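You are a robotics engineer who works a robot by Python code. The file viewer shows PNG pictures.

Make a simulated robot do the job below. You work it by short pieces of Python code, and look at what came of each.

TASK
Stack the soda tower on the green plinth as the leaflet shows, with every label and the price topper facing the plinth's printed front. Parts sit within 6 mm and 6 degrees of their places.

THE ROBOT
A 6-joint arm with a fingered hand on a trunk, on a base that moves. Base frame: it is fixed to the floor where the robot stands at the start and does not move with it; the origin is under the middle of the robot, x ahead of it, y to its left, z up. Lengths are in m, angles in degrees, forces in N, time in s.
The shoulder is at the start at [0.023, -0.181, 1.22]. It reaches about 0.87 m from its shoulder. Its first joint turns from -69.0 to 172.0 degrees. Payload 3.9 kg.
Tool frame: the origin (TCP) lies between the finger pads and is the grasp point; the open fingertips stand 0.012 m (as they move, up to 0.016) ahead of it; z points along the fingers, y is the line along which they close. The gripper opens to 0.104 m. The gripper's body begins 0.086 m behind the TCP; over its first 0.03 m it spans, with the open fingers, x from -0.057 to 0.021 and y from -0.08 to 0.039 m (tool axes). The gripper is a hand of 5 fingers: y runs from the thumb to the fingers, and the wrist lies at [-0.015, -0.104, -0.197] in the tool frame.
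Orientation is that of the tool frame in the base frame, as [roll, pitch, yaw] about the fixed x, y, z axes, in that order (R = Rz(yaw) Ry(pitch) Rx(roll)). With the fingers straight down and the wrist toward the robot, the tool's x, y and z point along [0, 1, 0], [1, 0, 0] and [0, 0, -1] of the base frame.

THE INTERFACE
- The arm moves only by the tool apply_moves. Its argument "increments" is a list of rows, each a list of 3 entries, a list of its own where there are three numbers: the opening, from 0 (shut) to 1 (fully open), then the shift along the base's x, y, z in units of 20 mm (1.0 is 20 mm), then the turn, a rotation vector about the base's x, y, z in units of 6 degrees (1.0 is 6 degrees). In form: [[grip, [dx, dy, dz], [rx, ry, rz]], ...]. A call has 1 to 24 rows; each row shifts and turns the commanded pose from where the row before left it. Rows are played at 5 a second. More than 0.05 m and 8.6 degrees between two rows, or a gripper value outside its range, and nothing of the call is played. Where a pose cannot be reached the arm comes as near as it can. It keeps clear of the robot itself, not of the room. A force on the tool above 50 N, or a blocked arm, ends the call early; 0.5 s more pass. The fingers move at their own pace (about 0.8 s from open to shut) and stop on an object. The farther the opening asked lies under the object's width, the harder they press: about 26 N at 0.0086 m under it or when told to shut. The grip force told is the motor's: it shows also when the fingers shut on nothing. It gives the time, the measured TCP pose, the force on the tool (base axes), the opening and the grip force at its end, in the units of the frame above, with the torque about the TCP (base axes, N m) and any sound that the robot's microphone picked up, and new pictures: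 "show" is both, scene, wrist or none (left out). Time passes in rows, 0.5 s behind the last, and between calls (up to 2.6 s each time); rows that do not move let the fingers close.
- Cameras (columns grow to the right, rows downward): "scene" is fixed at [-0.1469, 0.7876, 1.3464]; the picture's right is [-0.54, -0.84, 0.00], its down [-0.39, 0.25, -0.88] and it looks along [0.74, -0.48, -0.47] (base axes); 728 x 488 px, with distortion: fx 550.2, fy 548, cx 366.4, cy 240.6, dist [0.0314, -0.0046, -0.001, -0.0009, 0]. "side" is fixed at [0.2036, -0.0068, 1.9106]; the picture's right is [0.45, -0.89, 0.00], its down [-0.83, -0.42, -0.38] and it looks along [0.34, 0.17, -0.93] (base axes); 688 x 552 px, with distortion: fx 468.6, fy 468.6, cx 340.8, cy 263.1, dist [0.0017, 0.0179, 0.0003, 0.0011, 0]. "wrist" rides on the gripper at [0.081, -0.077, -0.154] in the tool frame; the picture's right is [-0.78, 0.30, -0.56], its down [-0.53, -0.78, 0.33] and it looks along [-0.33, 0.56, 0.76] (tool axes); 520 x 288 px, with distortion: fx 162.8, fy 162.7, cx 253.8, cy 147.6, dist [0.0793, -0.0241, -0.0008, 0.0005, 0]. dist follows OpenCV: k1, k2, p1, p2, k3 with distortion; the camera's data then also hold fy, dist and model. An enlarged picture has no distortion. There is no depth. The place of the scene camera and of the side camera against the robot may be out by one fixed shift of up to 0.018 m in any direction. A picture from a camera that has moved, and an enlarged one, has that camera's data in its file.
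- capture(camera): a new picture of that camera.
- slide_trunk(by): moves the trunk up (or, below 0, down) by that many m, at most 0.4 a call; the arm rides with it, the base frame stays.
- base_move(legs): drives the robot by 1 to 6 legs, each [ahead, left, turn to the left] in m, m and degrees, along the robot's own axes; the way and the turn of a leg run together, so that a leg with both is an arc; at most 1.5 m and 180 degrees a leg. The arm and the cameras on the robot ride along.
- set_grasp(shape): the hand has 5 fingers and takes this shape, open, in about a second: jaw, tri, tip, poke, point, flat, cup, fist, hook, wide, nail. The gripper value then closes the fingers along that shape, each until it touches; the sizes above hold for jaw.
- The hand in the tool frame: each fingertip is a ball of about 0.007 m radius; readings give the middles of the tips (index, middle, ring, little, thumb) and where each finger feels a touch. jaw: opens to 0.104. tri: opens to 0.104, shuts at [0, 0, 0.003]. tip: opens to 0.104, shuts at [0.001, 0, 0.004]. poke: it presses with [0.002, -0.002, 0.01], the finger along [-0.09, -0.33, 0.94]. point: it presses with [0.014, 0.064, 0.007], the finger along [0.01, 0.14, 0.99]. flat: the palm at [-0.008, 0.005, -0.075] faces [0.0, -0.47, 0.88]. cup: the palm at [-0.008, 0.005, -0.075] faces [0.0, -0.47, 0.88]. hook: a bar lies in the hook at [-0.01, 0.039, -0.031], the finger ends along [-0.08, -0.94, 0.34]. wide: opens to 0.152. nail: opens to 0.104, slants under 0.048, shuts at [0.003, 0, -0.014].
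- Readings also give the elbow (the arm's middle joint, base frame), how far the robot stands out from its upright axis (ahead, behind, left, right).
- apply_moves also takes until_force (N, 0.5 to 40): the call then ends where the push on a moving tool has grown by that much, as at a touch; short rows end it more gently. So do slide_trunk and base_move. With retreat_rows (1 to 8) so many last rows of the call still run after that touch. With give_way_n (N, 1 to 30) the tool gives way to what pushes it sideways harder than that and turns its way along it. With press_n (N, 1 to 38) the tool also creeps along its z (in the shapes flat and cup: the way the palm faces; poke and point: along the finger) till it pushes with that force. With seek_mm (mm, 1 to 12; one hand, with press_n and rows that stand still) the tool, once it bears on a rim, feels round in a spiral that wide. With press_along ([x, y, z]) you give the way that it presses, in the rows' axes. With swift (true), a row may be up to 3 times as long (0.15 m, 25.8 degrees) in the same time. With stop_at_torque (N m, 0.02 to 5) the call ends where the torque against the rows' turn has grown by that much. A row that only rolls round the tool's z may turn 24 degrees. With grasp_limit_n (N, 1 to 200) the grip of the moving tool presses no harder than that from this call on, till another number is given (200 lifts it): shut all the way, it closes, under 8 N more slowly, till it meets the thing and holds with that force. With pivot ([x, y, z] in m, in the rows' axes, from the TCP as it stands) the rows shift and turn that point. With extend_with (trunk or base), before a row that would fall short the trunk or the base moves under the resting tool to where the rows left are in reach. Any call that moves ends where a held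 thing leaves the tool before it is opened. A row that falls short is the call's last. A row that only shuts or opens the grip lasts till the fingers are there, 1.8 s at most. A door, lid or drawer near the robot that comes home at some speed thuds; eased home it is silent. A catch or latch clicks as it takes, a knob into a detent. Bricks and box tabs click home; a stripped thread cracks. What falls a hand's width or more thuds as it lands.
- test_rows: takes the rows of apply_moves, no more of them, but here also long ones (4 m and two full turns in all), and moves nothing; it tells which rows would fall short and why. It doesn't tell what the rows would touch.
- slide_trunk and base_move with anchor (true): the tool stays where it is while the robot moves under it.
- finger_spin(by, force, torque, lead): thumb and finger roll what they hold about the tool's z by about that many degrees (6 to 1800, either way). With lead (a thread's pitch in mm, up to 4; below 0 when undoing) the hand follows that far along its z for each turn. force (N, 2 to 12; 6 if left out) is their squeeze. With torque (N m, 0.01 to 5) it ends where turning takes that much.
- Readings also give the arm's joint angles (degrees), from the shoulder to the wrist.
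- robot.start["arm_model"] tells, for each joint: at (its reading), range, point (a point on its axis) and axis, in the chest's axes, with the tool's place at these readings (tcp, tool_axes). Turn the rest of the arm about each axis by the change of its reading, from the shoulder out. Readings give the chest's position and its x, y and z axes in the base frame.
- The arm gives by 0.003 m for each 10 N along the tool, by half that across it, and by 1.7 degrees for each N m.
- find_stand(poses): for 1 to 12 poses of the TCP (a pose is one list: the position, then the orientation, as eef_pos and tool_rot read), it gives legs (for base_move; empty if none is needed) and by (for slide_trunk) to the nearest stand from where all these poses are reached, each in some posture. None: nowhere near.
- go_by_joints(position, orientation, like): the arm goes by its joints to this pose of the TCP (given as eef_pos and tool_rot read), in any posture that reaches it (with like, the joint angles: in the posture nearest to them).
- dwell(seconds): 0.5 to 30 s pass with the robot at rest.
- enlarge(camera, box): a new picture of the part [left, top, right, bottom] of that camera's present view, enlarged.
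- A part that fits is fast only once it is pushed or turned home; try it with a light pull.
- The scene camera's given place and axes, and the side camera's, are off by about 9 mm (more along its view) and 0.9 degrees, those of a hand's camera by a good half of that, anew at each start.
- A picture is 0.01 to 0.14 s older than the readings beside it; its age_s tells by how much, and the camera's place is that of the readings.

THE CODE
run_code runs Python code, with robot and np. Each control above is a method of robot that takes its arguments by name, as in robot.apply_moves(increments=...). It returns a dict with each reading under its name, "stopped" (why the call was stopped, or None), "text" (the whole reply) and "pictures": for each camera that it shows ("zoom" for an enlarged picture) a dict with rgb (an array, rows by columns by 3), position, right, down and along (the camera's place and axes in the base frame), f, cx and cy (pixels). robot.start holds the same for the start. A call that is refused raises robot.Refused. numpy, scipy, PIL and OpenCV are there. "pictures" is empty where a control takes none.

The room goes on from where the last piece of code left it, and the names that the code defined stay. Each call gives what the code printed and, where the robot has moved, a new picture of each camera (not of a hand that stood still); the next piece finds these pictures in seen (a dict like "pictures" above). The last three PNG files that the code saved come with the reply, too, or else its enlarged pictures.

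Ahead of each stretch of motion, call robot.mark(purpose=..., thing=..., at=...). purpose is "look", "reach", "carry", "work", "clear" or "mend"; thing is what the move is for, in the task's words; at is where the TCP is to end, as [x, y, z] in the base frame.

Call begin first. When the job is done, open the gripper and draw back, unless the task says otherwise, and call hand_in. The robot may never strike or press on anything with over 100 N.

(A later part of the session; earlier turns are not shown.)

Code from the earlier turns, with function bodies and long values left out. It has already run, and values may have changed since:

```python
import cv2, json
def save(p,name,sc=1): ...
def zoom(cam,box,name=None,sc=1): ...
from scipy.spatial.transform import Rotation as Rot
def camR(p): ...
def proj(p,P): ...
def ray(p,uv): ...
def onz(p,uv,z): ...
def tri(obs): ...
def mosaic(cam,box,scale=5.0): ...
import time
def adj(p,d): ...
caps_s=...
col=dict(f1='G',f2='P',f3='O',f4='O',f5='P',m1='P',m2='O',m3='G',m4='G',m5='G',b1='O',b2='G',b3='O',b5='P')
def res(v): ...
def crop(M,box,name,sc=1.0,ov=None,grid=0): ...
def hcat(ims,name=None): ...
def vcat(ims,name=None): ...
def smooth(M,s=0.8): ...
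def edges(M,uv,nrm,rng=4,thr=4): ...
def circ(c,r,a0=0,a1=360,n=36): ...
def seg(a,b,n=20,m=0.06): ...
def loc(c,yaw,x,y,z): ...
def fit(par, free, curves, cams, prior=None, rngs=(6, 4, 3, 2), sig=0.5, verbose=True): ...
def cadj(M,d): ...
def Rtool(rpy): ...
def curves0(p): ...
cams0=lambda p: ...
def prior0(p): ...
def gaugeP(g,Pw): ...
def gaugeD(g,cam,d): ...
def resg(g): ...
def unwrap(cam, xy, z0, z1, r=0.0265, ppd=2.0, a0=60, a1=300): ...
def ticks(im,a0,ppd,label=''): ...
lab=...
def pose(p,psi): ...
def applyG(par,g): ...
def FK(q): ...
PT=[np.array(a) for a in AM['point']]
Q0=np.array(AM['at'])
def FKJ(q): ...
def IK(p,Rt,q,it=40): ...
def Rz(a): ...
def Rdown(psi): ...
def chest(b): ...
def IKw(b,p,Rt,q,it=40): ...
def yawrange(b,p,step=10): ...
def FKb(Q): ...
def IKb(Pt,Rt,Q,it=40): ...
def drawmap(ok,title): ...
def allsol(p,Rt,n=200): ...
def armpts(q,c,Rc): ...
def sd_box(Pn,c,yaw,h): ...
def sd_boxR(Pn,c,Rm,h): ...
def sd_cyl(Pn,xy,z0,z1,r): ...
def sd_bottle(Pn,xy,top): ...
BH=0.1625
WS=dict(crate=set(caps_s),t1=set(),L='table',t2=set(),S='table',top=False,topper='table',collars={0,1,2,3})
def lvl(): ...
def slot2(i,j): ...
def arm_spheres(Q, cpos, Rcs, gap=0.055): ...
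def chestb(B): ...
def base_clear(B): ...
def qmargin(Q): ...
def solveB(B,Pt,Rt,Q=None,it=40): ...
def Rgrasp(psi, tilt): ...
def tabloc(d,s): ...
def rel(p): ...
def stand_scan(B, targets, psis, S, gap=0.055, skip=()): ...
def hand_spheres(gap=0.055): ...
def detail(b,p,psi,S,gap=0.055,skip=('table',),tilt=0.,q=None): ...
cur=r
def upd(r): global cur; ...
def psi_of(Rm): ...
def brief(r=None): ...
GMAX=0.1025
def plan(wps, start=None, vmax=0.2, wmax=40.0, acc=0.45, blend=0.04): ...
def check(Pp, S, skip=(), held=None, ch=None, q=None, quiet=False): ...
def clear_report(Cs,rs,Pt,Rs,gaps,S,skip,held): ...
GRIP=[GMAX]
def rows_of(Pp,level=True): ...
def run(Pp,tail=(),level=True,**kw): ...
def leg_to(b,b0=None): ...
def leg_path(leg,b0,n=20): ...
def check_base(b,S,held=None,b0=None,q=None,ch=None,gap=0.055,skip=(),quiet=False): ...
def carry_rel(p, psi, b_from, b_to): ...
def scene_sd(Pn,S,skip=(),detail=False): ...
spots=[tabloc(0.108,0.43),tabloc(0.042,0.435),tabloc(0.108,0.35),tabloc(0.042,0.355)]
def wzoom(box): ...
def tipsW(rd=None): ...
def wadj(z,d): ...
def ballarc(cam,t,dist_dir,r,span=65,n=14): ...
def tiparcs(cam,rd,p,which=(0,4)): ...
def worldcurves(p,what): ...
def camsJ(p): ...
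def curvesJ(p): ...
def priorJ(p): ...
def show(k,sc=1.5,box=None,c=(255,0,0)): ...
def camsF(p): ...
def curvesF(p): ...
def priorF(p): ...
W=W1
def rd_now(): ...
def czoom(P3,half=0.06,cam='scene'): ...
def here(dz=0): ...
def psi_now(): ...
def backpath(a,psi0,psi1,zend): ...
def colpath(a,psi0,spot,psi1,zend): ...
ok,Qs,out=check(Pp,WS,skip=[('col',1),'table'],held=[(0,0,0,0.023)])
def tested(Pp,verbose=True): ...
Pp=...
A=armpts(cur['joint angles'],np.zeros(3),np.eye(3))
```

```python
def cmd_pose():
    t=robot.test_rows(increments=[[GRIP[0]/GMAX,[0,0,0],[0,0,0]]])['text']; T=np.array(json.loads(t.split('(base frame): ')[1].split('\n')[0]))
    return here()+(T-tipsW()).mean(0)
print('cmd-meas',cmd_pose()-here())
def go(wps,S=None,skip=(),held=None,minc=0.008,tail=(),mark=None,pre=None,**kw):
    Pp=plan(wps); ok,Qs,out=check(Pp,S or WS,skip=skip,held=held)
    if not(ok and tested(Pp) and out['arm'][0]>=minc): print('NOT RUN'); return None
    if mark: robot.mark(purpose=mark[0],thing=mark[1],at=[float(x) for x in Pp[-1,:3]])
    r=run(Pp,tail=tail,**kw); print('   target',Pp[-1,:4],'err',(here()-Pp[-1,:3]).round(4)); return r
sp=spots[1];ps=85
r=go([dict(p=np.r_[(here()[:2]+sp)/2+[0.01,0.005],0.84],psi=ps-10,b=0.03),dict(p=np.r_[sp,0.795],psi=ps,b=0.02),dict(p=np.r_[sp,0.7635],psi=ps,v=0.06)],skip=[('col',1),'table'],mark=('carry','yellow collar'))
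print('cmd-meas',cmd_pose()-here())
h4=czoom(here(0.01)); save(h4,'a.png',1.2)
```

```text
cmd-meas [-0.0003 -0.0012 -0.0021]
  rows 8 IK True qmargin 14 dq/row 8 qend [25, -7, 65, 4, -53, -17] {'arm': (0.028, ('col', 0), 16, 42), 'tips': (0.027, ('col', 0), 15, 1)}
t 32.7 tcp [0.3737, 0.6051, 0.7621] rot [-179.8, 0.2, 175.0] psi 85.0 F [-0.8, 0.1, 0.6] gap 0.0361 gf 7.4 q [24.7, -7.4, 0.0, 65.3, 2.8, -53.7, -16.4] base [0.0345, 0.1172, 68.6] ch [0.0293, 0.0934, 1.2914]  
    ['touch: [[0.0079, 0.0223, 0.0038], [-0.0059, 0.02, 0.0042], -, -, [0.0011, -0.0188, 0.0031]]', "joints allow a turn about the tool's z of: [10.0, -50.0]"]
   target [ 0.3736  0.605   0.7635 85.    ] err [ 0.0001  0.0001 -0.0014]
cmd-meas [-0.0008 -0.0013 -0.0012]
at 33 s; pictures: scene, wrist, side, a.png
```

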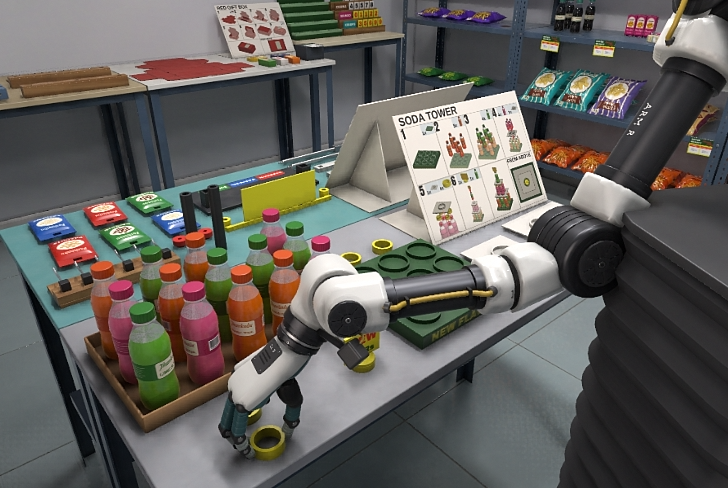

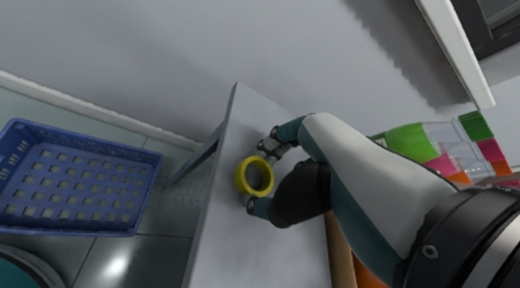

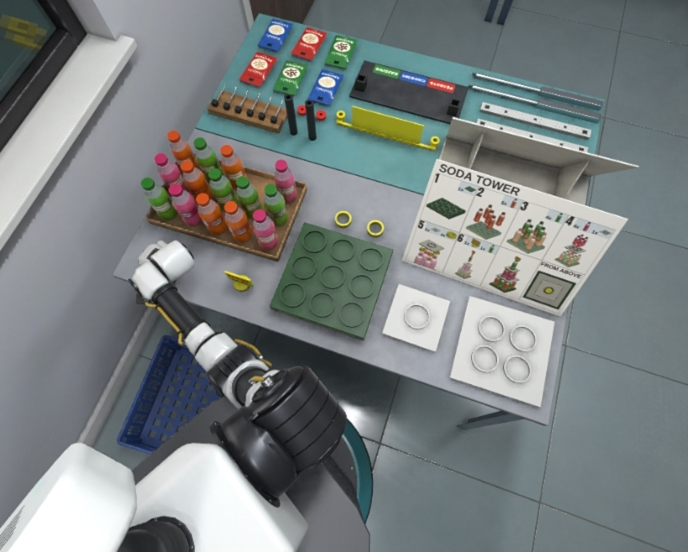

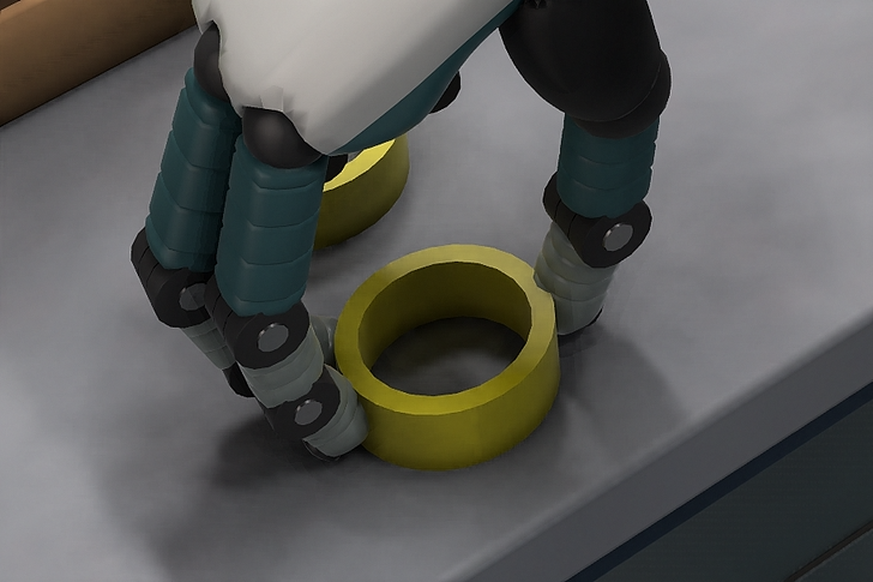

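```python
def go(wps,S=None,skip=(),held=None,minc=0.008,tail=(),mark=None,first=None,fromcmd=True,dry=False,pk={},**kw):
    g0=GRIP[0] if first is None else first
    Pp=plan(wps,dict(p=cmd_pose() if fromcmd else here(),psi=psi_now(),g=g0),**pk)
    if first is not None: Pp=np.vstack([Pp[:1],Pp])
    ok,Qs,out=check(Pp,S or WS,skip=skip,held=held)
    if not(ok and tested(Pp) and out['arm'][0]>=minc) or dry: print('NOT RUN'); return None
    if mark: robot.mark(purpose=mark[0],thing=mark[1],at=[float(x) for x in Pp[-1,:3]])
    r=run(Pp,tail=tail,**kw); print('   target',Pp[-1,:4],'err',(here()-Pp[-1,:3]).round(4)); return r
def rows_of(Pp,level=True):
    rows=[]; Rp=Rtool(cur['tool_rot']); n=len(Pp)-1
    err=Rot.from_matrix(Rdown(Pp[0,3]).T@Rp).as_rotvec()
    if np.degrees(np.linalg.norm(err))<0.45: Rp=Rdown(Pp[0,3]); err=err*0
    f=1.
    for i in range(1,n+1):
        if level and np.abs(Pp[i,:4]-Pp[i-1,:4]).max()>1e-9: f=max(0,f-1/min(n,6))
        Rn=Rdown(Pp[i,3])@Rot.from_rotvec(err*f).as_matrix()
        rv=np.degrees(Rot.from_matrix(Rn@Rp.T).as_rotvec()); Rp=Rn
        rows.append([float(np.clip(Pp[i,4]/GMAX,0,1)),((Pp[i,:3]-Pp[i-1,:3])/0.02).round(6).tolist(),(rv/6).round(6).tolist()])
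    return rows
def release(gap,thing):
    robot.mark(purpose='clear',thing=thing,at=here().tolist())
    r=upd(robot.apply_moves(increments=[[gap/GMAX,[0,0,0],[0,0,0]]])); GRIP[0]=gap; return r
a=W['co2']; h=here()
wp=[dict(p=[h[0]+0.005,h[1],0.81],psi=85,b=0.03),dict(p=[0.445,0.45,0.862],psi=80,b=0.06),dict(p=[0.54,0.295,0.85],psi=62,b=0.08),dict(p=np.r_[a,0.825],psi=50,b=0.03),dict(p=np.r_[a,0.79],psi=50,b=0.005),dict(p=np.r_[a,0.764],psi=50,v=0.05)]
r=go(wp,skip=[('col',1),('col',2),'table'],first=0.056,tail=[0.033],mark=('reach','yellow collar'),minc=0.006)
```

```text
rows 22 IK True qmargin 16 dq/row 11 qend [-3, 47, 71, 45, -36, 7] {'arm': (0.008, 'plinth', 44, 31), 'tips': (0.015, 'plinth', 39, 2)}
t 40.4 tcp [0.7306, 0.2629, 0.7641] rot [-179.8, 0.0, 140.0] psi 50.0 F [0.2, -0.4, -0.2] gap 0.037 gf 10.2 q [-4.1, 47.1, 0.0, 72.2, 44.3, -36.8, 8.4] base [0.0345, 0.1172, 68.6] ch [0.0306, 0.091, 1.2921]  
    ['touch: [[0.007, 0.0212, 0.0034], [-0.0065, 0.0209, 0.0036], -, -, [-0.0011, -0.0205, 0.0029]]', "joints allow a turn about the tool's z of: [110.0, -40.0]"]
   target [ 0.7285  0.2632  0.764  50.    ] err [ 0.0021 -0.0003  0.0001]
at 40 s; pictures: scene, wrist, side
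```

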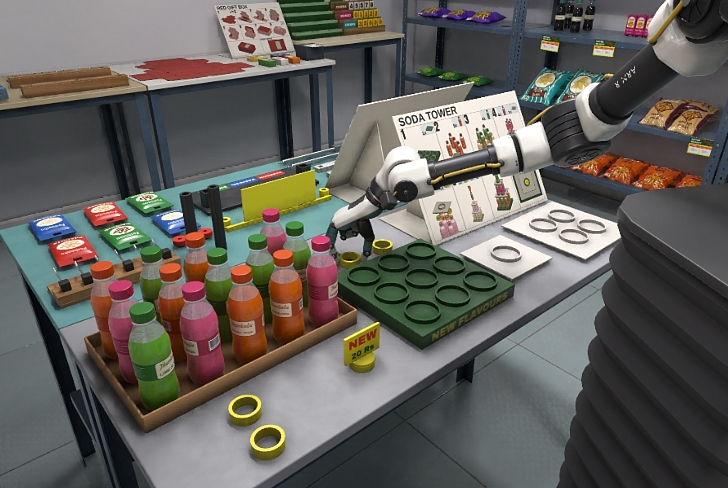

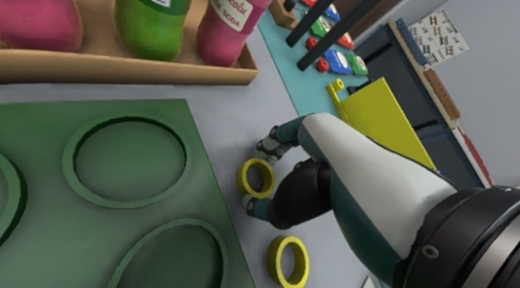

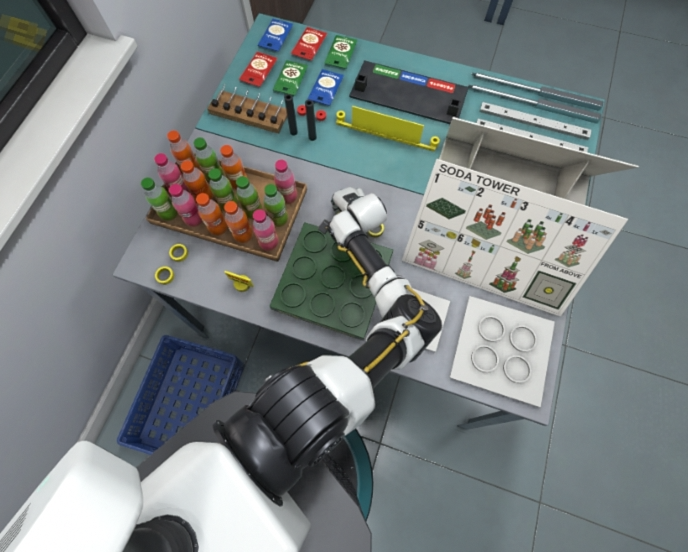

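```python
w9=wzoom([50,100,250,288]); q9=wadj(w9,W['dW'])
ov=np.vstack([circ(loc(W['pc'],W['pyaw'],i*W['ps'],j*W['ps'],W['pz']+W['prh']),rr,n=30)[0] for i,j in [(1,1),(1,0)] for rr in (W['pri'],W['pro'])])
crop(q9,[0,0,999,999],'a.png',2.5,[(proj(q9,ov),(255,0,0))])
sp=spots[2]
wp=[dict(p=np.r_[here()[:2],0.82],psi=50,b=0.025),dict(p=[0.55,0.29,0.85],psi=58,b=0.08),dict(p=[0.455,0.42,0.868],psi=64,b=0.06),dict(p=np.r_[sp,0.845],psi=66,b=0.03),dict(p=np.r_[sp,0.785],psi=66,b=0.005),dict(p=np.r_[sp,0.763],psi=66,v=0.05)]
r=go(wp,skip=[('col',2),'table'],held=[(0,0,0,0.023)],mark=('carry','yellow collar'),minc=0.006)
if r: WS['colpos'][2]=sp
a=W['co3']
for ps in (-28,45,55,62): print(ps,detail(list(cur['robot x, y, heading'])+[-0.05],np.r_[a,0.764],ps,WS,0.056,skip=('table',('col',3))))
```

```text
rows 19 IK True qmargin 24 dq/row 10 qend [16, 1, 76, -1, -54, 3] {'arm': (0.014, 'plinth', 0, 31), 'tips': (0.023, 'plinth', 0, 2), 'held': (0.02, 'topper', 25, 0)}
t 44.7 tcp [0.4517, 0.5291, 0.7636] rot [-180.0, -0.1, 155.7] psi 65.7 F [-0.5, -0.6, 0.1] gap 0.037 gf 9.2 q [15.1, 0.4, 0.0, 77.8, -1.7, -55.2, 3.5] base [0.0345, 0.1172, 68.6] ch [0.029, 0.0926, 1.2931]  
    ['touch: [[0.0061, 0.0207, 0.0039], [-0.0065, 0.0206, 0.0035], -, -, [-0.0017, -0.0209, 0.0027]]', "joints allow a turn about the tool's z of: [100.0, -90.0]"]
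   target [ 0.4508  0.53    0.763  66.    ] err [ 0.0009 -0.0009  0.0006]
-28 (True, [1, 39, 66, 2, -71, 94], [(0.007, 'plinth', 31), (0.033, 'leaflet', 28)])
45 (True, [-18, 55, 73, 51, -26, 16], [(0.008, 'plinth', 31), (0.026, 'leaflet', 26)])
55 (True, [-16, 57, 70, 71, -27, -10], [(0.012, 'plinth', 31), (0.02, 'leaflet', 25)])
62 (True, [-14, 59, 67, 84, -30, -28], [(0.013, 'leaflet', 25), (0.016, 'plinth', 31)])
at 45 s; pictures: scene, wrist, side, a.png
```

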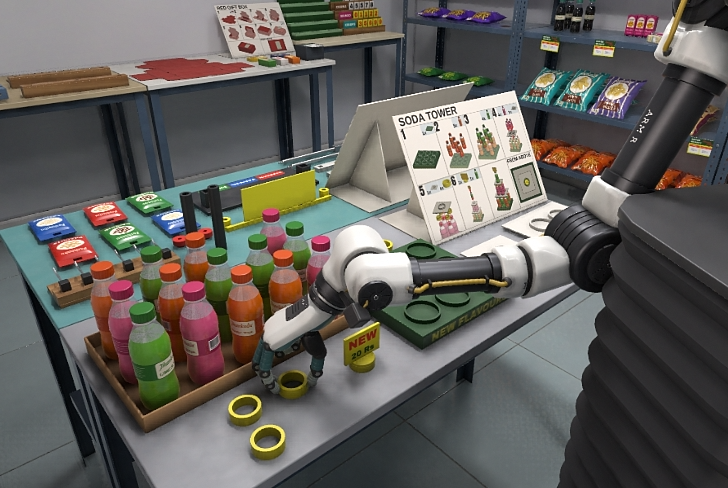

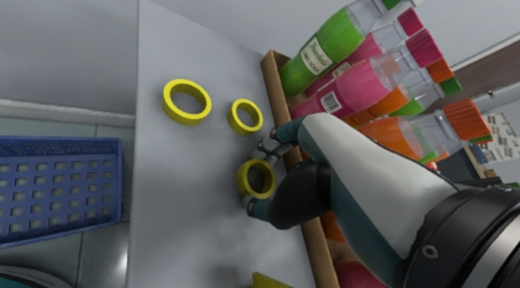

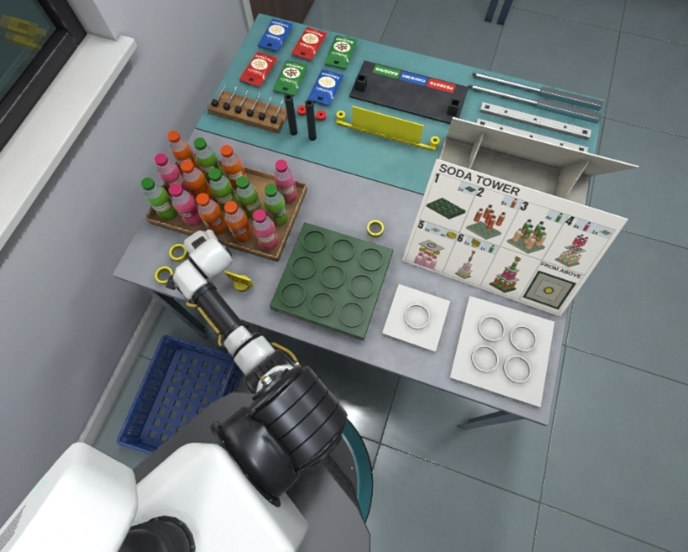

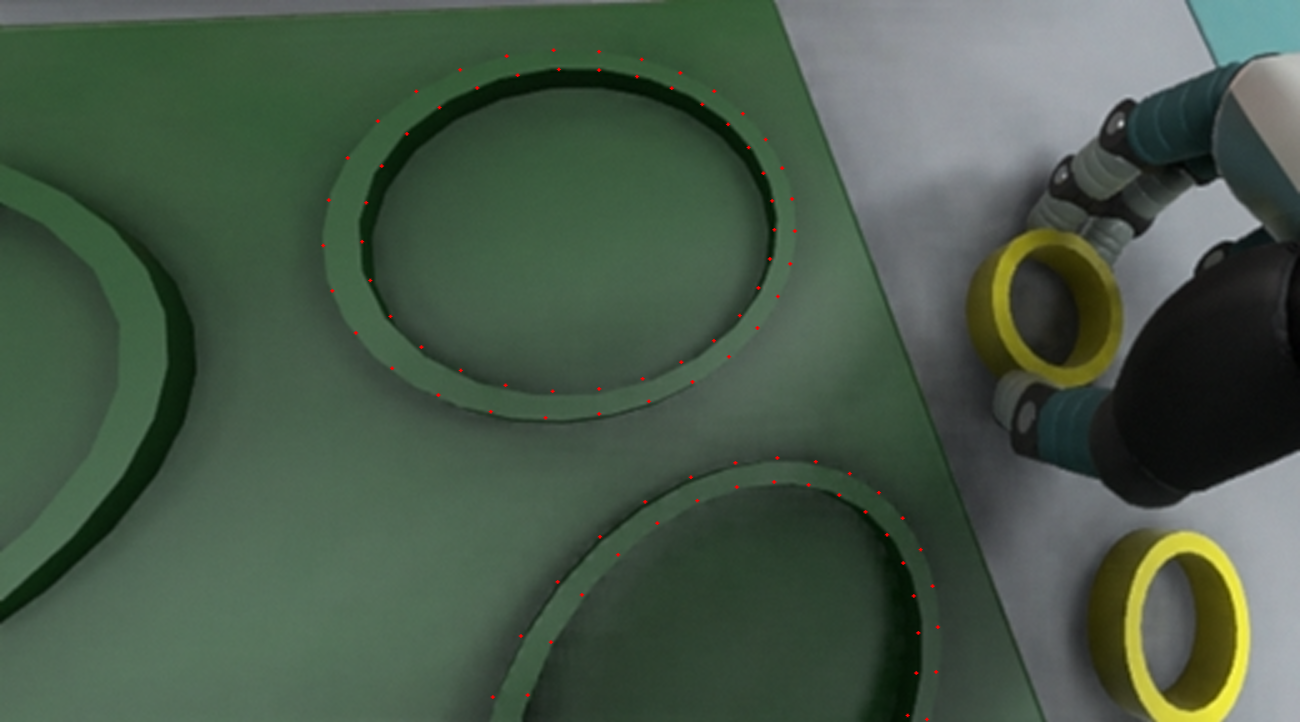

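```python
h=here()
wp=[dict(p=[h[0],h[1],0.845],psi=66,b=0.03),dict(p=[0.455,0.42,0.865],psi=64,b=0.06),dict(p=[0.55,0.28,0.84],psi=58,b=0.08),dict(p=np.r_[a,0.815],psi=53,b=0.02),dict(p=np.r_[a,0.79],psi=53,b=0.005),dict(p=np.r_[a,0.764],psi=53,v=0.05)]
r=go(wp,skip=[('col',2),('col',3),'table'],first=0.056,tail=[0.033],mark=('reach','yellow collar'),minc=0.006,dry=True)
Pp=plan(wp); ok,Qs,out=check(Pp,WS); print(Qs[::3].round())
```

```text
rows 21 IK True qmargin 1 dq/row 24 qend [-18, 58, 71, 69, -25, -5] {'arm': (0.011, 'plinth', 42, 31), 'tips': (0.017, ('col', 0), 0, 0)}
NOT RUN
  rows 20 IK True qmargin 2 dq/row 24 qend [-18, 58, 71, 69, -25, -5] {'arm': (0.008, ('col', 2), 0, 37), 'tips': (-0.007, ('col', 3), 39, 2)}
[[ 15.   1.   0.  77.  -1. -54.   4.]
 [ 15.   1.   0.  82.  -1. -59.   3.]
 [ 15.   1.   0.  91.  -0. -68.   3.]
 [  8.   6.   0. 104.   3. -74.   5.]
 [ -2.  14.   0. 113.   8. -74.  11.]
 [-11.  27.   0. 117.  15. -67.  21.]
 [-22.  43.   0. 117.  19. -55.  34.]
 [-34.  59.   0. 112.  20. -40.  49.]
 [-44.  71.   0. 103.  15. -24.  66.]
 [-45.  74.   0.  94.  22. -15.  63.]
 [-39.  72.   0.  86.  50. -14.  33.]
 [-29.  67.   0.  79.  66. -20.  10.]
 [-23.  62.   0.  75.  68. -23.   1.]
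 [-19.  59.   0.  72.  69. -25.  -4.]]
at 45 s; pictures: scene, wrist, side
```

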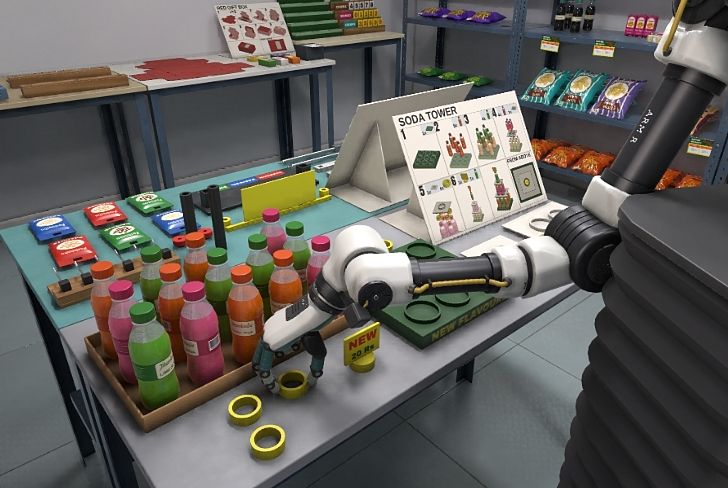

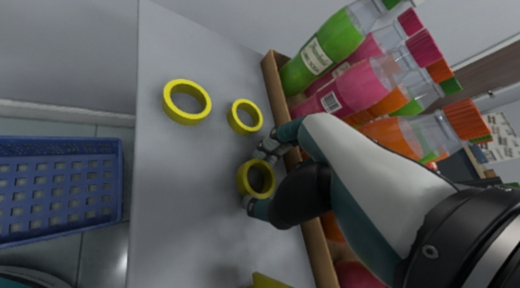

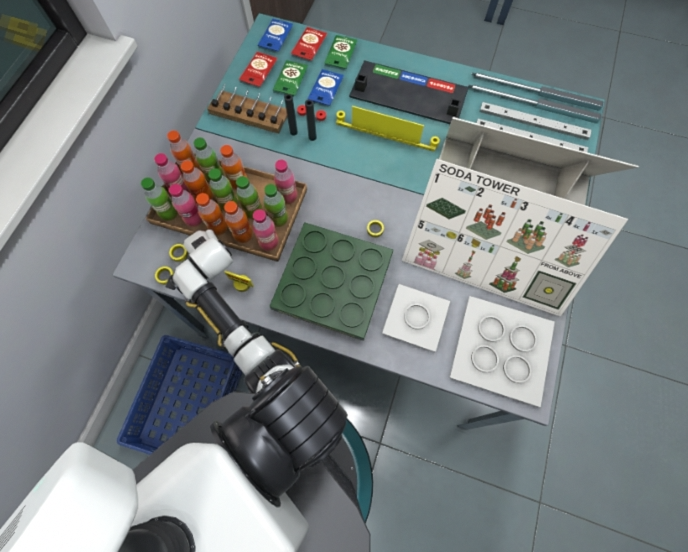

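```python
wp=[dict(p=[h[0],h[1],0.845],psi=66,b=0.03),dict(p=[0.455,0.42,0.865],psi=62,b=0.06),dict(p=[0.55,0.30,0.835],psi=55,b=0.07),dict(p=[0.725,0.255,0.815],psi=50,b=0.04),dict(p=np.r_[a,0.793],psi=52,b=0.012),dict(p=np.r_[a,0.764],psi=52,v=0.05)]
r=go(wp,skip=[('col',2),('col',3),'table'],first=0.056,tail=[0.033],mark=('reach','yellow collar'),minc=0.006)
sp=spots[3]
wp=[dict(p=np.r_[here()[:2],0.795],psi=52,b=0.012),dict(p=[0.725,0.255,0.82],psi=52,b=0.04),dict(p=[0.55,0.295,0.845],psi=68,b=0.07),dict(p=[0.45,0.42,0.868],psi=90,b=0.06),dict(p=np.r_[sp,0.845],psi=100,b=0.03),dict(p=np.r_[sp,0.785],psi=100,b=0.005),dict(p=np.r_[sp,0.763],psi=100,v=0.05)]
go(wp,skip=[('col',3),'table'],held=[(0,0,0,0.023)],dry=True)
```

```text
rows 21 IK True qmargin 10 dq/row 9 qend [-19, 58, 71, 67, -25, -2] {'arm': (0.009, 'f5', 19, 39), 'tips': (0.016, 'plinth', 31, 2)}
t 52.1 tcp [0.7437, 0.175, 0.7647] rot [-179.9, 0.2, 142.4] psi 52.4 F [-0.8, 0.0, -0.2] gap 0.0349 gf 4.5 q [-21.4, 58.9, 0.0, 74.3, 63.3, -23.7, 2.6] base [0.0345, 0.1172, 68.6] ch [0.0312, 0.0909, 1.2911]  
    ['touch: [[0.0073, 0.0211, 0.0042], [-0.0057, 0.0189, 0.0044], -, -, [0.0019, -0.0213, 0.0027]]', "joints allow a turn about the tool's z of: [0.0, 0.0]"]
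   target [ 0.743   0.1723  0.764  52.    ] err [0.0007 0.0027 0.0007]
  rows 21 IK True qmargin 10 dq/row 11 qend [14, 1, 83, 21, -65, -35] {'arm': (0.017, 'plinth', 0, 31), 'tips': (0.024, 'plinth', 9, 2), 'held': (0.02, ('col', 2), 42, 0)}
NOT RUN
at 52 s; pictures: scene, wrist, side
```

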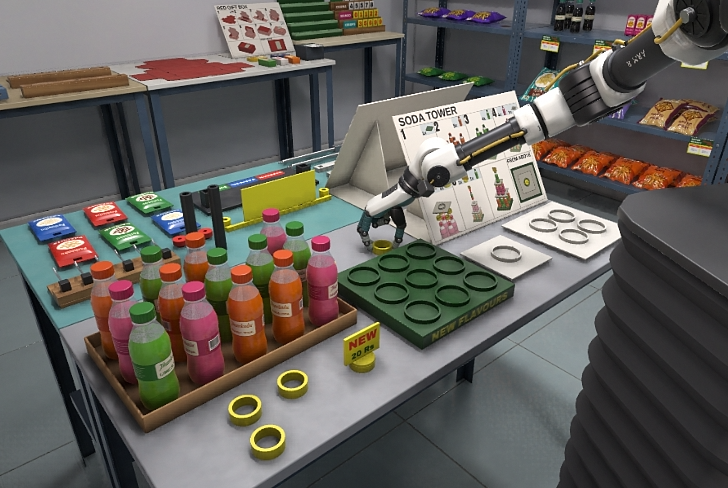

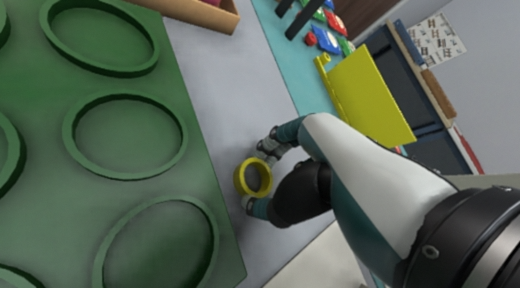

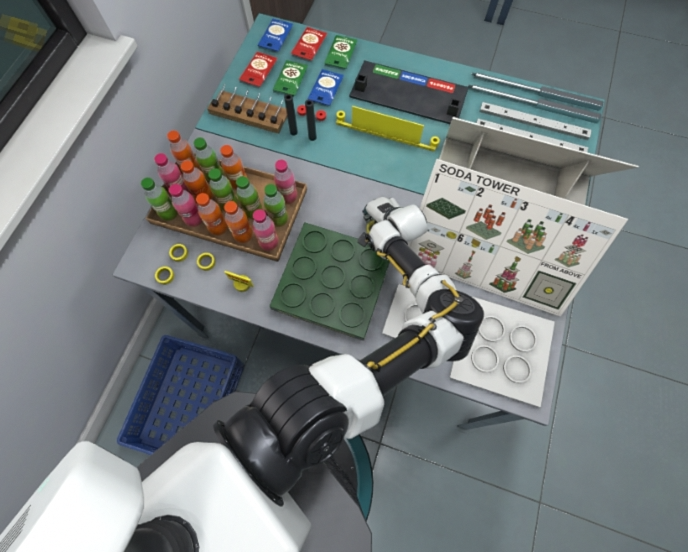

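```python
GRIP[0]=0.032
wp[2]['p']=[0.545,0.285,0.845]; wp[3]['p']=[0.44,0.41,0.868]
r=go(wp,skip=[('col',3),'table'],held=[(0,0,0,0.023)],mark=('carry','yellow collar'))
if r: WS['colpos'][3]=sp
h4=czoom(here(0.01),0.09); save(h4,'a.png',1.2)
```

```text
rows 21 IK True qmargin 10 dq/row 12 qend [14, 1, 83, 21, -65, -35] {'arm': (0.017, 'plinth', 0, 31), 'tips': (0.023, 'plinth', 9, 2), 'held': (0.02, ('col', 2), 42, 0)}
t 56.8 tcp [0.3838, 0.5277, 0.764] rot [179.8, 0.0, -170.2] psi 99.8 F [0.1, 0.1, 2.8] gap 0.0355 gf 8.3 q [14.0, 0.2, 0.0, 83.5, 20.2, -65.2, -34.4] base [0.0345, 0.1172, 68.6] ch [0.0289, 0.0928, 1.291]  
    ['touch: [[0.0078, 0.0207, 0.0043], [-0.0073, 0.0188, 0.0039], -, -, [0.0018, -0.0213, 0.0031]]', "joints allow a turn about the tool's z of: [30.0, -80.0]"]
   target [  0.3847   0.5258   0.763  100.    ] err [-0.0009  0.0019  0.001 ]
at 57 s; pictures: scene, wrist, side, a.png
```

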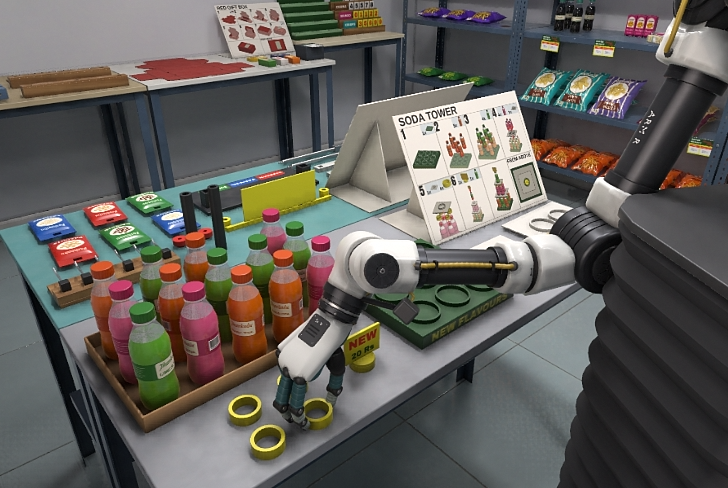

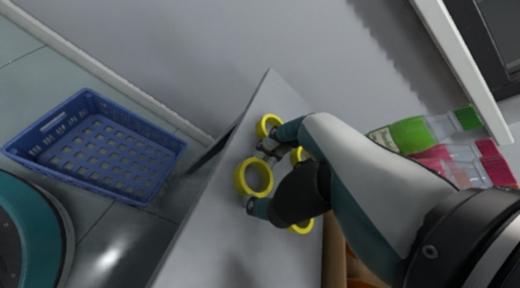

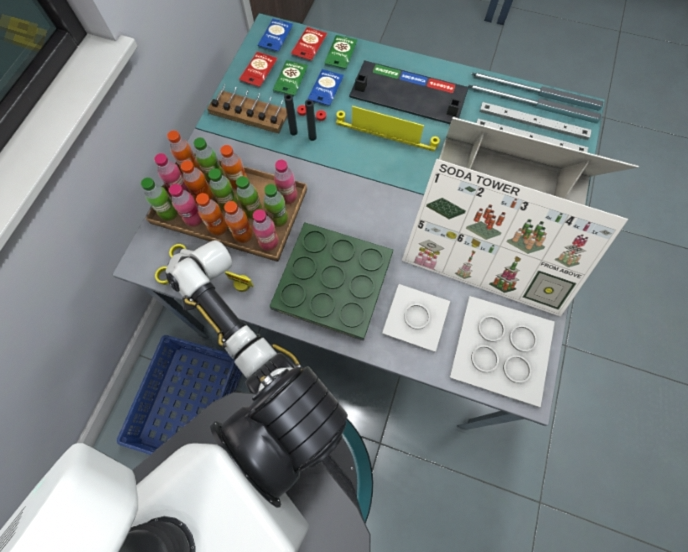

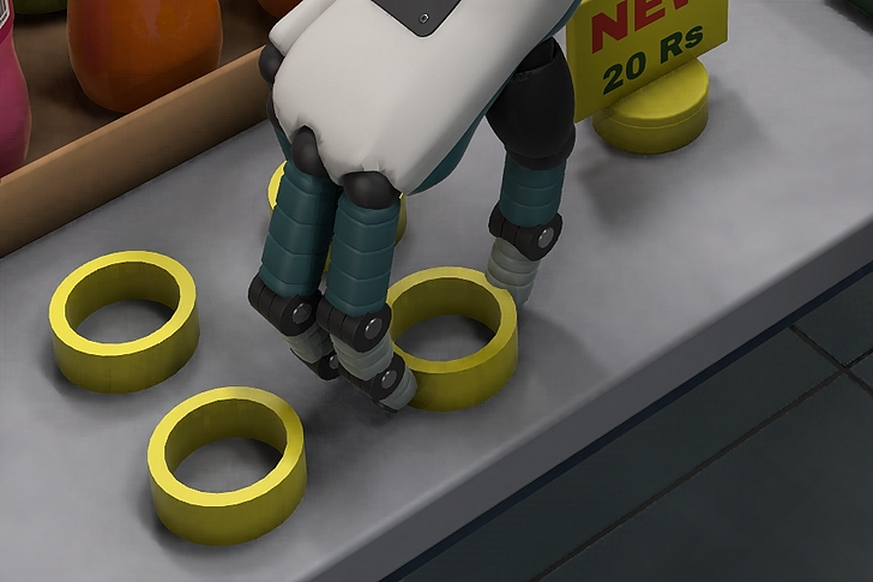

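```python
def elbow_ok(Q):
    _,_,_,ps=FKb(Q); el=ps[:,2]; return np.maximum(el[:,0]-0.2,-0.145-el[:,1])
ZG=W['capz']-0.006; ZP=W['pz']+BH-0.006; ZH=1.115
BB=np.array([(x,y,h,0.005) for x in np.arange(-0.14,0.19,0.04) for y in np.arange(-0.06,0.16,0.02) for h in np.arange(20,96,7.5)])
bc=base_clear(BB); keep=(bc>0.028)&((bc<0.048)|(np.abs((BB[:,1]/0.06)-np.round(BB[:,1]/0.06))<1e-6)); BB=BB[keep]; print(len(BB))
PS=np.arange(-120,121,10.)
def feas(B,xy,zs,S=None,gap=0.05,skip=()):
    n=len(B); B2=np.repeat(B,len(PS),0); ps=np.tile(PS,n)+B2[:,2]; Rt=Rgrasp(ps,0*ps); sc=np.full(len(B2),99.); Q=np.tile(Q0,(len(B2),1)).astype(float)
    c,Rcs=chestb(B2); sh=c+Rcs@PT[1]; wr=np.r_[xy,zs[0]]+Rt@[-0.015,-0.104,-0.197]; idx=np.where(np.linalg.norm(wr-sh,axis=1)<0.66)[0]
    m=np.ones(len(B2),bool); m[idx]=False; sc[m]=-50
    for z in zs:
        if not len(idx): break
        q,ok,c,Rcs=solveB(B2[idx],np.tile(np.r_[xy,z],(len(idx),1)),Rt[idx],Q[idx],22); Q[idx]=q
        s_=np.minimum(qmargin(q),10+elbow_ok(q)*600)
        if S is not None:
            Cs,rs=arm_spheres(q,c,Rcs,gap); s_=np.minimum(s_,(scene_sd(Cs[:,:17],S,skip=('table',)+tuple(skip))-rs[:17]).min(1)*500)
        sc[idx]=np.minimum(sc[idx],np.where(ok,s_,-50)); idx=idx[sc[idx]>0]
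    return sc.reshape(n,-1)
t0=time.time()
slots={(i,j):loc(W['pc'],W['pyaw'],i*W['ps'],j*W['ps'],W['pz']) for i in(-1,0,1) for j in (-1,0,1)}
FP={k:feas(BB,W['k'+k],(ZG,1.0,1.095)) for k in caps_s if col[k]!='P'}; print(time.time()-t0)
FS={k:feas(BB,slots[k][:2],(ZP,1.02,ZH)) for k in slots}; print(time.time()-t0)
for k in FP: i=FP[k].max(1).argmax(); print(k,(FP[k].max(1)>8).sum(),BB[i],FP[k][i].max().round())
for k in FS: i=FS[k].max(1).argmax(); print(k,(FS[k].max(1)>8).sum(),BB[i],FS[k][i].max().round())
```

```text
419
7.273009538650513
30.357921838760376
f1 36 [ 0.02   0.12  95.     0.005] 35.0
f3 141 [ 0.06   0.06  95.     0.005] 48.0
f4 195 [ 0.1    0.    95.     0.005] 48.0
m2 47 [ 0.14   0.14  95.     0.005] 45.0
m3 97 [ 0.1    0.14  87.5    0.005] 47.0
m4 151 [ 0.14   0.    95.     0.005] 48.0
m5 186 [ 0.18  -0.06  95.     0.005] 48.0
b1 7 [ 0.18   0.14  95.     0.005] 34.0
b2 22 [ 0.18   0.14  95.     0.005] 45.0
b3 51 [ 0.18   0.1   95.     0.005] 48.0
(-1, -1) 141 [-0.14   0.1   50.     0.005] 45.0
(-1, 0) 161 [-0.14  -0.06  72.5    0.005] 51.0
(-1, 1) 189 [-0.14   0.    72.5    0.005] 44.0
(0, -1) 199 [-0.14   0.06  57.5    0.005] 47.0
(0, 0) 209 [-0.14   0.06  65.     0.005] 48.0
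(0, 1) 227 [-0.06  -0.06  80.     0.005] 49.0
(1, -1) 209 [-0.02   0.06  57.5    0.005] 47.0
(1, 0) 229 [-0.06   0.06  65.     0.005] 49.0
(1, 1) 229 [-0.02   0.06  72.5    0.005] 47.0
at 57 s; pictures: none, as the robot has not moved
```

```python
FRONT=180+np.degrees(W['pyaw'])
dl={k:(FRONT-(lab[k]+0.1)+180)%360-180 for k in lab}; print({k:round(v,1) for k,v in dl.items()})
WP=np.arange(-120,230,2.5)
def toworld(F,B,shift=0):
    return np.array([np.interp(WP+shift,PS+b[2],f,left=-50,right=-50) for f,b in zip(F,B)])
def legcost(B1,B2):
    d=np.linalg.norm(B1[:,None,:2]-B2[None,:,:2],axis=-1); a=np.abs(B1[:,None,2]-B2[None,:,2])
    return np.where((d<1e-6)&(a<1e-6),0,2.5+np.maximum(8*d,0.035*a))
LC=legcost(BB,BB); THR=11
def trans(Fp,Fs,d):
    A_=(toworld(Fp,BB)>THR).astype(np.float32); B_=(toworld(Fs,BB,d)>THR).astype(np.float32)
    return np.where(A_@B_.T>=2,LC,1e3)
def dp(bots,sl,cost0,n,FP=FP,FS=FS):
    T={}
    for k in bots:
        for s_ in sl:
            T[k,s_]=trans(FP[k],FS[s_],dl[k])
            if abs(dl[k])>150: T[k,s_]=np.minimum(T[k,s_],trans(FP[k],FS[s_],dl[k]-360*np.sign(dl[k])))
    level={(frozenset(),frozenset()):(cost0,[[] for _ in BB])}
    for step in range(n):
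        nx={}
        for (ub,us),(c,paths) in level.items():
            M=c[:,None]+LC; ia=M.argmin(0); ca=M.min(0)
            for k in bots:
                if k in ub: continue
                for s_ in sl:
                    if s_ in us: continue
                    M2=ca[:,None]+T[k,s_]; ib=M2.argmin(0); cb=M2.min(0); key=(ub|{k},us|{s_})
                    if key not in nx: nx[key]=(np.full(len(BB),1e9),[None]*len(BB))
                    cc,pp=nx[key]
                    for j in np.where(cb<np.minimum(cc,900))[0]: cc[j]=cb[j]; pp[j]=paths[ia[ib[j]]]+[(k,s_,ib[j],j)]
        level=nx
    return level
BB[0]=BB[0]
b0=np.array([list(cur['robot x, y, heading'])+[0]]); c0_=legcost(b0,BB)[0]; i0=c0_.argmin(); print(BB[i0]); c0_[i0]=0
t0=time.time()
L1=dp(['f3','f4','m2','b1','b3'],[(-1,-1),(-1,1),(0,0),(1,-1),(1,1)],c0_,5); (c1,p1),=L1.values()
L2=dp(['f1','m3','m4','m5','b2'],[(-1,0),(1,0),(0,1),(0,-1)],c1,4); print(time.time()-t0)
def showp(p):
    for k,s_,ia,ib in p:
        best=None
        for d in [dl[k]]+([dl[k]-360*np.sign(dl[k])] if abs(dl[k])>150 else []):
            m=np.minimum(toworld(FP[k][[ia]],BB[[ia]])[0],toworld(FS[s_][[ib]],BB[[ib]],d)[0])
            if best is None or m.max()>best[0]: best=(m.max(),WP[m.argmax()],d)
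        print('  ',k,s_,BB[ia,:3],BB[ib,:3],'same' if ia==ib else '',np.round(best))
j=c1.argmin(); print(c1[j]); showp(p1[j])
for key,(c,p) in L2.items():
    j=c.argmin(); print(set(key[0]),c[j]); showp(p[j])
```

```text
{'f1': np.float64(-37.6), 'f2': np.float64(86.5), 'f3': np.float64(51.0), 'f4': np.float64(64.8), 'f5': np.float64(-37.0), 'm1': np.float64(-62.2), 'm2': np.float64(-171.0), 'm3': np.float64(-33.5), 'm4': np.float64(-62.3), 'm5': np.float64(42.3), 'b1': np.float64(-19.7), 'b2': np.float64(-11.8), 'b3': np.float64(-29.6), 'b5': np.float64(-31.4)}
[ 0.02   0.12  65.     0.005]
3.325253963470459
16.62848466112607
   b1 (1, 1) [ 0.14  0.14 87.5 ] [ 0.1   0.06 65.  ]  [ 11.  62. -20.]
   f3 (0, 0) [ 0.1   0.06 65.  ] [ 0.1   0.06 65.  ] same [ 22. 105.  51.]
   m2 (-1, 1) [ 0.18  0.08 87.5 ] [ 0.18  0.   87.5 ]  [ 12.   5. 189.]
   b3 (1, -1) [ 0.18  0.   87.5 ] [ 0.06  0.   57.5 ]  [ 19.  65. -30.]
   f4 (-1, -1) [ 0.06  0.   57.5 ] [ 0.06  0.   57.5 ] same [15. 72. 65.]
{'f1', 'm4', 'm3', 'm5'} 26.835802243410953
   f1 (0, 1) [ 0.14  0.14 80.  ] [ 0.1   0.12 50.  ]  [ 12. 128. -38.]
   m4 (1, 0) [ 0.1   0.12 50.  ] [ 0.1   0.12 50.  ] same [ 12. 105. -62.]
   m3 (0, -1) [ 0.1   0.12 50.  ] [ 0.02  0.12 42.5 ]  [ 12.  58. -34.]
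   m5 (-1, 0) [ 0.02  0.12 42.5 ] [ 0.02  0.12 42.5 ] same [16. 68. 42.]
{'f1', 'b2', 'm4', 'm3'} 34.2051960436086
   f1 (0, 1) [ 0.14  0.14 80.  ] [ 0.1   0.12 50.  ]  [ 12. 128. -38.]
   m4 (1, 0) [ 0.1   0.12 50.  ] [ 0.1   0.12 50.  ] same [ 12. 105. -62.]
   m3 (0, -1) [ 0.1   0.12 50.  ] [ 0.02  0.12 42.5 ]  [ 12.  58. -34.]
   b2 (-1, 0) [ 0.14  0.14 72.5 ] [-0.02  0.1  42.5 ]  [ 12.  78. -12.]
{'f1', 'b2', 'm3', 'm5'} 32.813843996210885
   b2 (0, 1) [ 0.14  0.14 80.  ] [ 0.1   0.06 57.5 ]  [ 12.  98. -12.]
   m5 (-1, 0) [ 0.1   0.06 57.5 ] [ 0.1   0.06 57.5 ] same [ 12. 105.  42.]
   f1 (1, 0) [ 0.14  0.14 65.  ] [ 0.1   0.12 50.  ]  [ 12.  88. -38.]
   m3 (0, -1) [ 0.1   0.12 50.  ] [ 0.02  0.12 42.5 ]  [ 12.  58. -34.]
{'f1', 'b2', 'm4', 'm5'} 30.533302243410954
   f1 (0, 1) [ 0.14  0.14 80.  ] [ 0.1   0.12 50.  ]  [ 12. 128. -38.]
   m4 (1, 0) [ 0.1   0.12 50.  ] [ 0.1   0.12 50.  ] same [ 12. 105. -62.]
   b2 (0, -1) [ 0.14  0.14 72.5 ] [ 0.02  0.12 42.5 ]  [ 12.  35. -12.]
   m5 (-1, 0) [ 0.02  0.12 42.5 ] [ 0.02  0.12 42.5 ] same [16. 68. 42.]
{'m5', 'b2', 'm4', 'm3'} 27.245802243410953
   b2 (0, 1) [ 0.14  0.14 87.5 ] [ 0.1   0.12 50.  ]  [ 13. 108. -12.]
   m4 (1, 0) [ 0.1   0.12 50.  ] [ 0.1   0.12 50.  ] same [ 12. 105. -62.]
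   m3 (0, -1) [ 0.1   0.12 50.  ] [ 0.02  0.12 42.5 ]  [ 12.  58. -34.]
   m5 (-1, 0) [ 0.02  0.12 42.5 ] [ 0.02  0.12 42.5 ] same [16. 68. 42.]
at 57 s; pictures: none, as the robot has not moved
```

```python
BB=np.vstack([BB,[list(cur['robot x, y, heading'])+[0.005]]]); 
for k in FP: FP[k]=np.vstack([FP[k],feas(BB[-1:],W['k'+k],(ZG,1.0,1.095))])
for k in FS: FS[k]=np.vstack([FS[k],feas(BB[-1:],slots[k][:2],(ZP,1.02,ZH))])
LC=legcost(BB,BB)
for THR in (13,17):
    c0_=LC[-1]*3
    L1=dp(['f3','f4','m2','b1','b3'],[(-1,-1),(-1,1),(0,0),(1,-1),(1,1)],c0_,5); (c1,p1),=L1.values()
    L2=dp(['f1','m3','m4','m5','b2'],[(-1,0),(1,0),(0,1),(0,-1)],c1,4)
    key=min(L2,key=lambda k:L2[k][0].min()); c,p=L2[key]; j=c.argmin(); print(THR,c[j]); showp(p[j])
for k in ('f3','f4'): print(k,dict(zip((PS+68.6).round(),FP[k][-1].round())))
for k in slots: print(k,[(int(a),int(b)) for a,b in zip((PS+68.6).round(),FS[k][-1].round()) if b>0])
```

```text
13 32.721018412996195
   b2 (0, 1) [ 0.18  0.12 95.  ] [ 0.1   0.12 57.5 ]  [ 15. 125. -12.]
   m3 (1, 0) [ 0.1   0.12 57.5 ] [ 0.06  0.12 50.  ]  [ 20.  82. -34.]
   m5 (-1, 0) [ 0.06  0.12 50.  ] [ 0.06  0.12 50.  ] same [16. 98. 42.]
   m4 (0, -1) [ 0.06  0.12 50.  ] [-0.06  0.1  27.5 ]  [ 16.  60. -62.]
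17 37.534179741553004
   m4 (1, 0) [ 0.06  0.12 57.5 ] [ 0.02  0.12 50.  ]  [ 20.  98. -62.]
   m5 (-1, 0) [ 0.02  0.12 50.  ] [ 0.02  0.12 50.  ] same [20. 82. 42.]
   b2 (0, 1) [ 0.18  0.14 95.  ] [ 0.1   0.12 57.5 ]  [ 18. 132. -12.]
   m3 (0, -1) [ 0.1   0.12 57.5 ] [ 0.02  0.06 42.5 ]  [ 18.  88. -34.]
f3 {np.float64(-51.0): np.float64(-50.0), np.float64(-41.0): np.float64(-50.0), np.float64(-31.0): np.float64(-50.0), np.float64(-21.0): np.float64(3.0), np.float64(-11.0): np.float64(13.0), np.float64(-1.0): np.float64(16.0), np.float64(9.0): np.float64(18.0), np.float64(19.0): np.float64(20.0), np.float64(29.0): np.float64(22.0), np.float64(39.0): np.float64(22.0), np.float64(49.0): np.float64(23.0), np.float64(59.0): np.float64(23.0), np.float64(69.0): np.float64(23.0), np.float64(79.0): np.float64(23.0), np.float64(89.0): np.float64(22.0), np.float64(99.0): np.float64(21.0), np.float64(109.0): np.float64(18.0), np.float64(119.0): np.float64(16.0), np.float64(129.0): np.float64(-50.0), np.float64(139.0): np.float64(-50.0), np.float64(149.0): np.float64(-50.0), np.float64(159.0): np.float64(-50.0), np.float64(169.0): np.float64(-50.0), np.float64(179.0): np.float64(-50.0), np.float64(189.0): np.float64(-50.0)}
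f4 {np.float64(-51.0): np.float64(-50.0), np.float64(-41.0): np.float64(-50.0), np.float64(-31.0): np.float64(-50.0), np.float64(-21.0): np.float64(3.0), np.float64(-11.0): np.float64(6.0), np.float64(-1.0): np.float64(9.0), np.float64(9.0): np.float64(11.0), np.float64(19.0): np.float64(13.0), np.float64(29.0): np.float64(14.0), np.float64(39.0): np.float64(15.0), np.float64(49.0): np.float64(17.0), np.float64(59.0): np.float64(18.0), np.float64(69.0): np.float64(20.0), np.float64(79.0): np.float64(21.0), np.float64(89.0): np.float64(22.0), np.float64(99.0): np.float64(21.0), np.float64(109.0): np.float64(18.0), np.float64(119.0): np.float64(14.0), np.float64(129.0): np.float64(9.0), np.float64(139.0): np.float64(4.0), np.float64(149.0): np.float64(-50.0), np.float64(159.0): np.float64(-50.0), np.float64(169.0): np.float64(-50.0), np.float64(179.0): np.float64(-50.0), np.float64(189.0): np.float64(-50.0)}
(-1, -1) []
(-1, 0) []
(-1, 1) [(169, 23), (179, 12), (189, 2)]
(0, -1) []
(0, 0) []
(0, 1) [(9, 3), (159, 21), (169, 9)]
(1, -1) []
(1, 0) [(159, 16), (169, 3)]
(1, 1) [(129, 37), (139, 23), (149, 10)]
at 57 s; pictures: none, as the robot has not moved
```

```python
def dp(bots,sl,cost0,n,paths0=None,FP=FP,FS=FS,first=None):
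    T={}
    for k in bots:
        for s_ in sl:
            T[k,s_]=trans(FP[k],FS[s_],dl[k])
            if abs(dl[k])>150: T[k,s_]=np.minimum(T[k,s_],trans(FP[k],FS[s_],dl[k]-360*np.sign(dl[k])))
    level={(frozenset(),frozenset()):(cost0,paths0 or [[] for _ in BB])}
    for step in range(n):
        nx={}
        for (ub,us),(c,paths) in level.items():
            M=c[:,None]+LC; ia=M.argmin(0); ca=M.min(0)
            if step==0 and first is not None: ca=np.where(np.arange(len(BB))==first,0,1e4); ia=np.full(len(BB),first)
            for k in bots:
                if k in ub: continue
                for s_ in sl:
                    if s_ in us: continue
                    M2=ca[:,None]+T[k,s_]; ib=M2.argmin(0); cb=M2.min(0); key=(ub|{k},us|{s_})
                    if key not in nx: nx[key]=(np.full(len(BB),1e9),[None]*len(BB))
                    cc,pp=nx[key]
                    for j in np.where(cb<np.minimum(cc,900))[0]: cc[j]=cb[j]; pp[j]=paths[ia[ib[j]]]+[(k,s_,ib[j],j)]
        level=nx
    return level
for THR in (13,15,17):
    L1=dp(['f3','f4','m2','b1','b3'],[(-1,-1),(-1,1),(0,0),(1,-1),(1,1)],LC[-1],5,first=len(BB)-1); (c1,p1),=L1.values()
    L2=dp(['f1','m3','m4','m5','b2'],[(-1,0),(1,0),(0,1),(0,-1)],c1,4,p1)
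    key=min(L2,key=lambda k:L2[k][0].min()); c,p=L2[key]; j=c.argmin(); print(THR,c[j]); showp(p[j])
```

```text
13 33.41698676291191
   f4 (-1, 1) [ 0.0345  0.1172 68.6   ] [ 0.0345  0.1172 68.6   ] same [ 19. 105.  65.]
   b1 (-1, -1) [ 0.14  0.14 95.  ] [-0.02  0.   50.  ]  [ 14.  90. -20.]
   m2 (1, 1) [ 0.1   0.12 87.5 ] [ 0.18  0.   87.5 ]  [ 14.   2. 189.]
   b3 (1, -1) [ 0.18  0.   87.5 ] [ 0.02  0.12 50.  ]  [ 16.  40. -30.]
   f3 (0, 0) [ 0.02  0.12 50.  ] [ 0.02  0.12 50.  ] same [14. 70. 51.]
   b2 (0, 1) [ 0.18  0.12 95.  ] [ 0.1   0.12 57.5 ]  [ 15. 125. -12.]
   m3 (1, 0) [ 0.1   0.12 57.5 ] [ 0.06  0.12 50.  ]  [ 20.  82. -34.]
   m5 (-1, 0) [ 0.06  0.12 50.  ] [ 0.06  0.12 50.  ] same [16. 98. 42.]
   m4 (0, -1) [ 0.06  0.12 50.  ] [-0.06  0.1  27.5 ]  [ 16.  60. -62.]
15 35.181262613161465
   f3 (1, 1) [ 0.0345  0.1172 68.6   ] [ 0.0345  0.1172 68.6   ] same [23. 78. 51.]
   b1 (0, 0) [ 0.14  0.14 95.  ] [ 0.02  0.06 50.  ]  [ 19.  85. -20.]
   f4 (-1, -1) [ 0.02  0.06 50.  ] [ 0.02  0.06 50.  ] same [17. 70. 65.]
   b3 (1, -1) [ 0.1   0.14 65.  ] [ 0.02  0.12 50.  ]  [ 20.  40. -30.]
   m2 (-1, 1) [ 0.14  0.12 80.  ] [ 0.18 -0.06 95.  ]  [ 16.   8. 189.]
   m3 (1, 0) [ 0.18 -0.06 95.  ] [ 0.06  0.06 57.5 ]  [ 22.  92. -34.]
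   m5 (-1, 0) [ 0.06  0.06 57.5 ] [ 0.06  0.06 57.5 ] same [17. 98. 42.]
   f1 (0, 1) [ 0.1   0.14 80.  ] [ 0.02  0.12 57.5 ]  [ 17. 112. -38.]
   m4 (0, -1) [ 0.02  0.12 57.5 ] [-0.06  0.1  50.  ]  [ 20.  75. -62.]
17 37.534179741553004
   f4 (-1, 1) [ 0.0345  0.1172 68.6   ] [ 0.0345  0.1172 68.6   ] same [ 19. 105.  65.]
   m2 (1, -1) [ 0.14  0.12 95.  ] [-0.1  0.1 42.5]  [  18.  140. -171.]
   b1 (-1, -1) [ 0.14  0.14 95.  ] [-0.06  0.06 42.5 ]  [ 21.  82. -20.]
   b3 (1, 1) [ 0.1   0.12 72.5 ] [ 0.06  0.12 57.5 ]  [ 20.  78. -30.]
   f3 (0, 0) [ 0.06  0.12 57.5 ] [ 0.06  0.12 57.5 ] same [20. 98. 51.]
   m4 (1, 0) [ 0.06  0.12 57.5 ] [ 0.02  0.12 50.  ]  [ 20.  98. -62.]
   m5 (-1, 0) [ 0.02  0.12 50.  ] [ 0.02  0.12 50.  ] same [20. 82. 42.]
   b2 (0, 1) [ 0.18  0.14 95.  ] [ 0.1   0.12 57.5 ]  [ 18. 132. -12.]
   m3 (0, -1) [ 0.1   0.12 57.5 ] [ 0.02  0.06 42.5 ]  [ 18.  88. -34.]
at 57 s; pictures: none, as the robot has not moved
```

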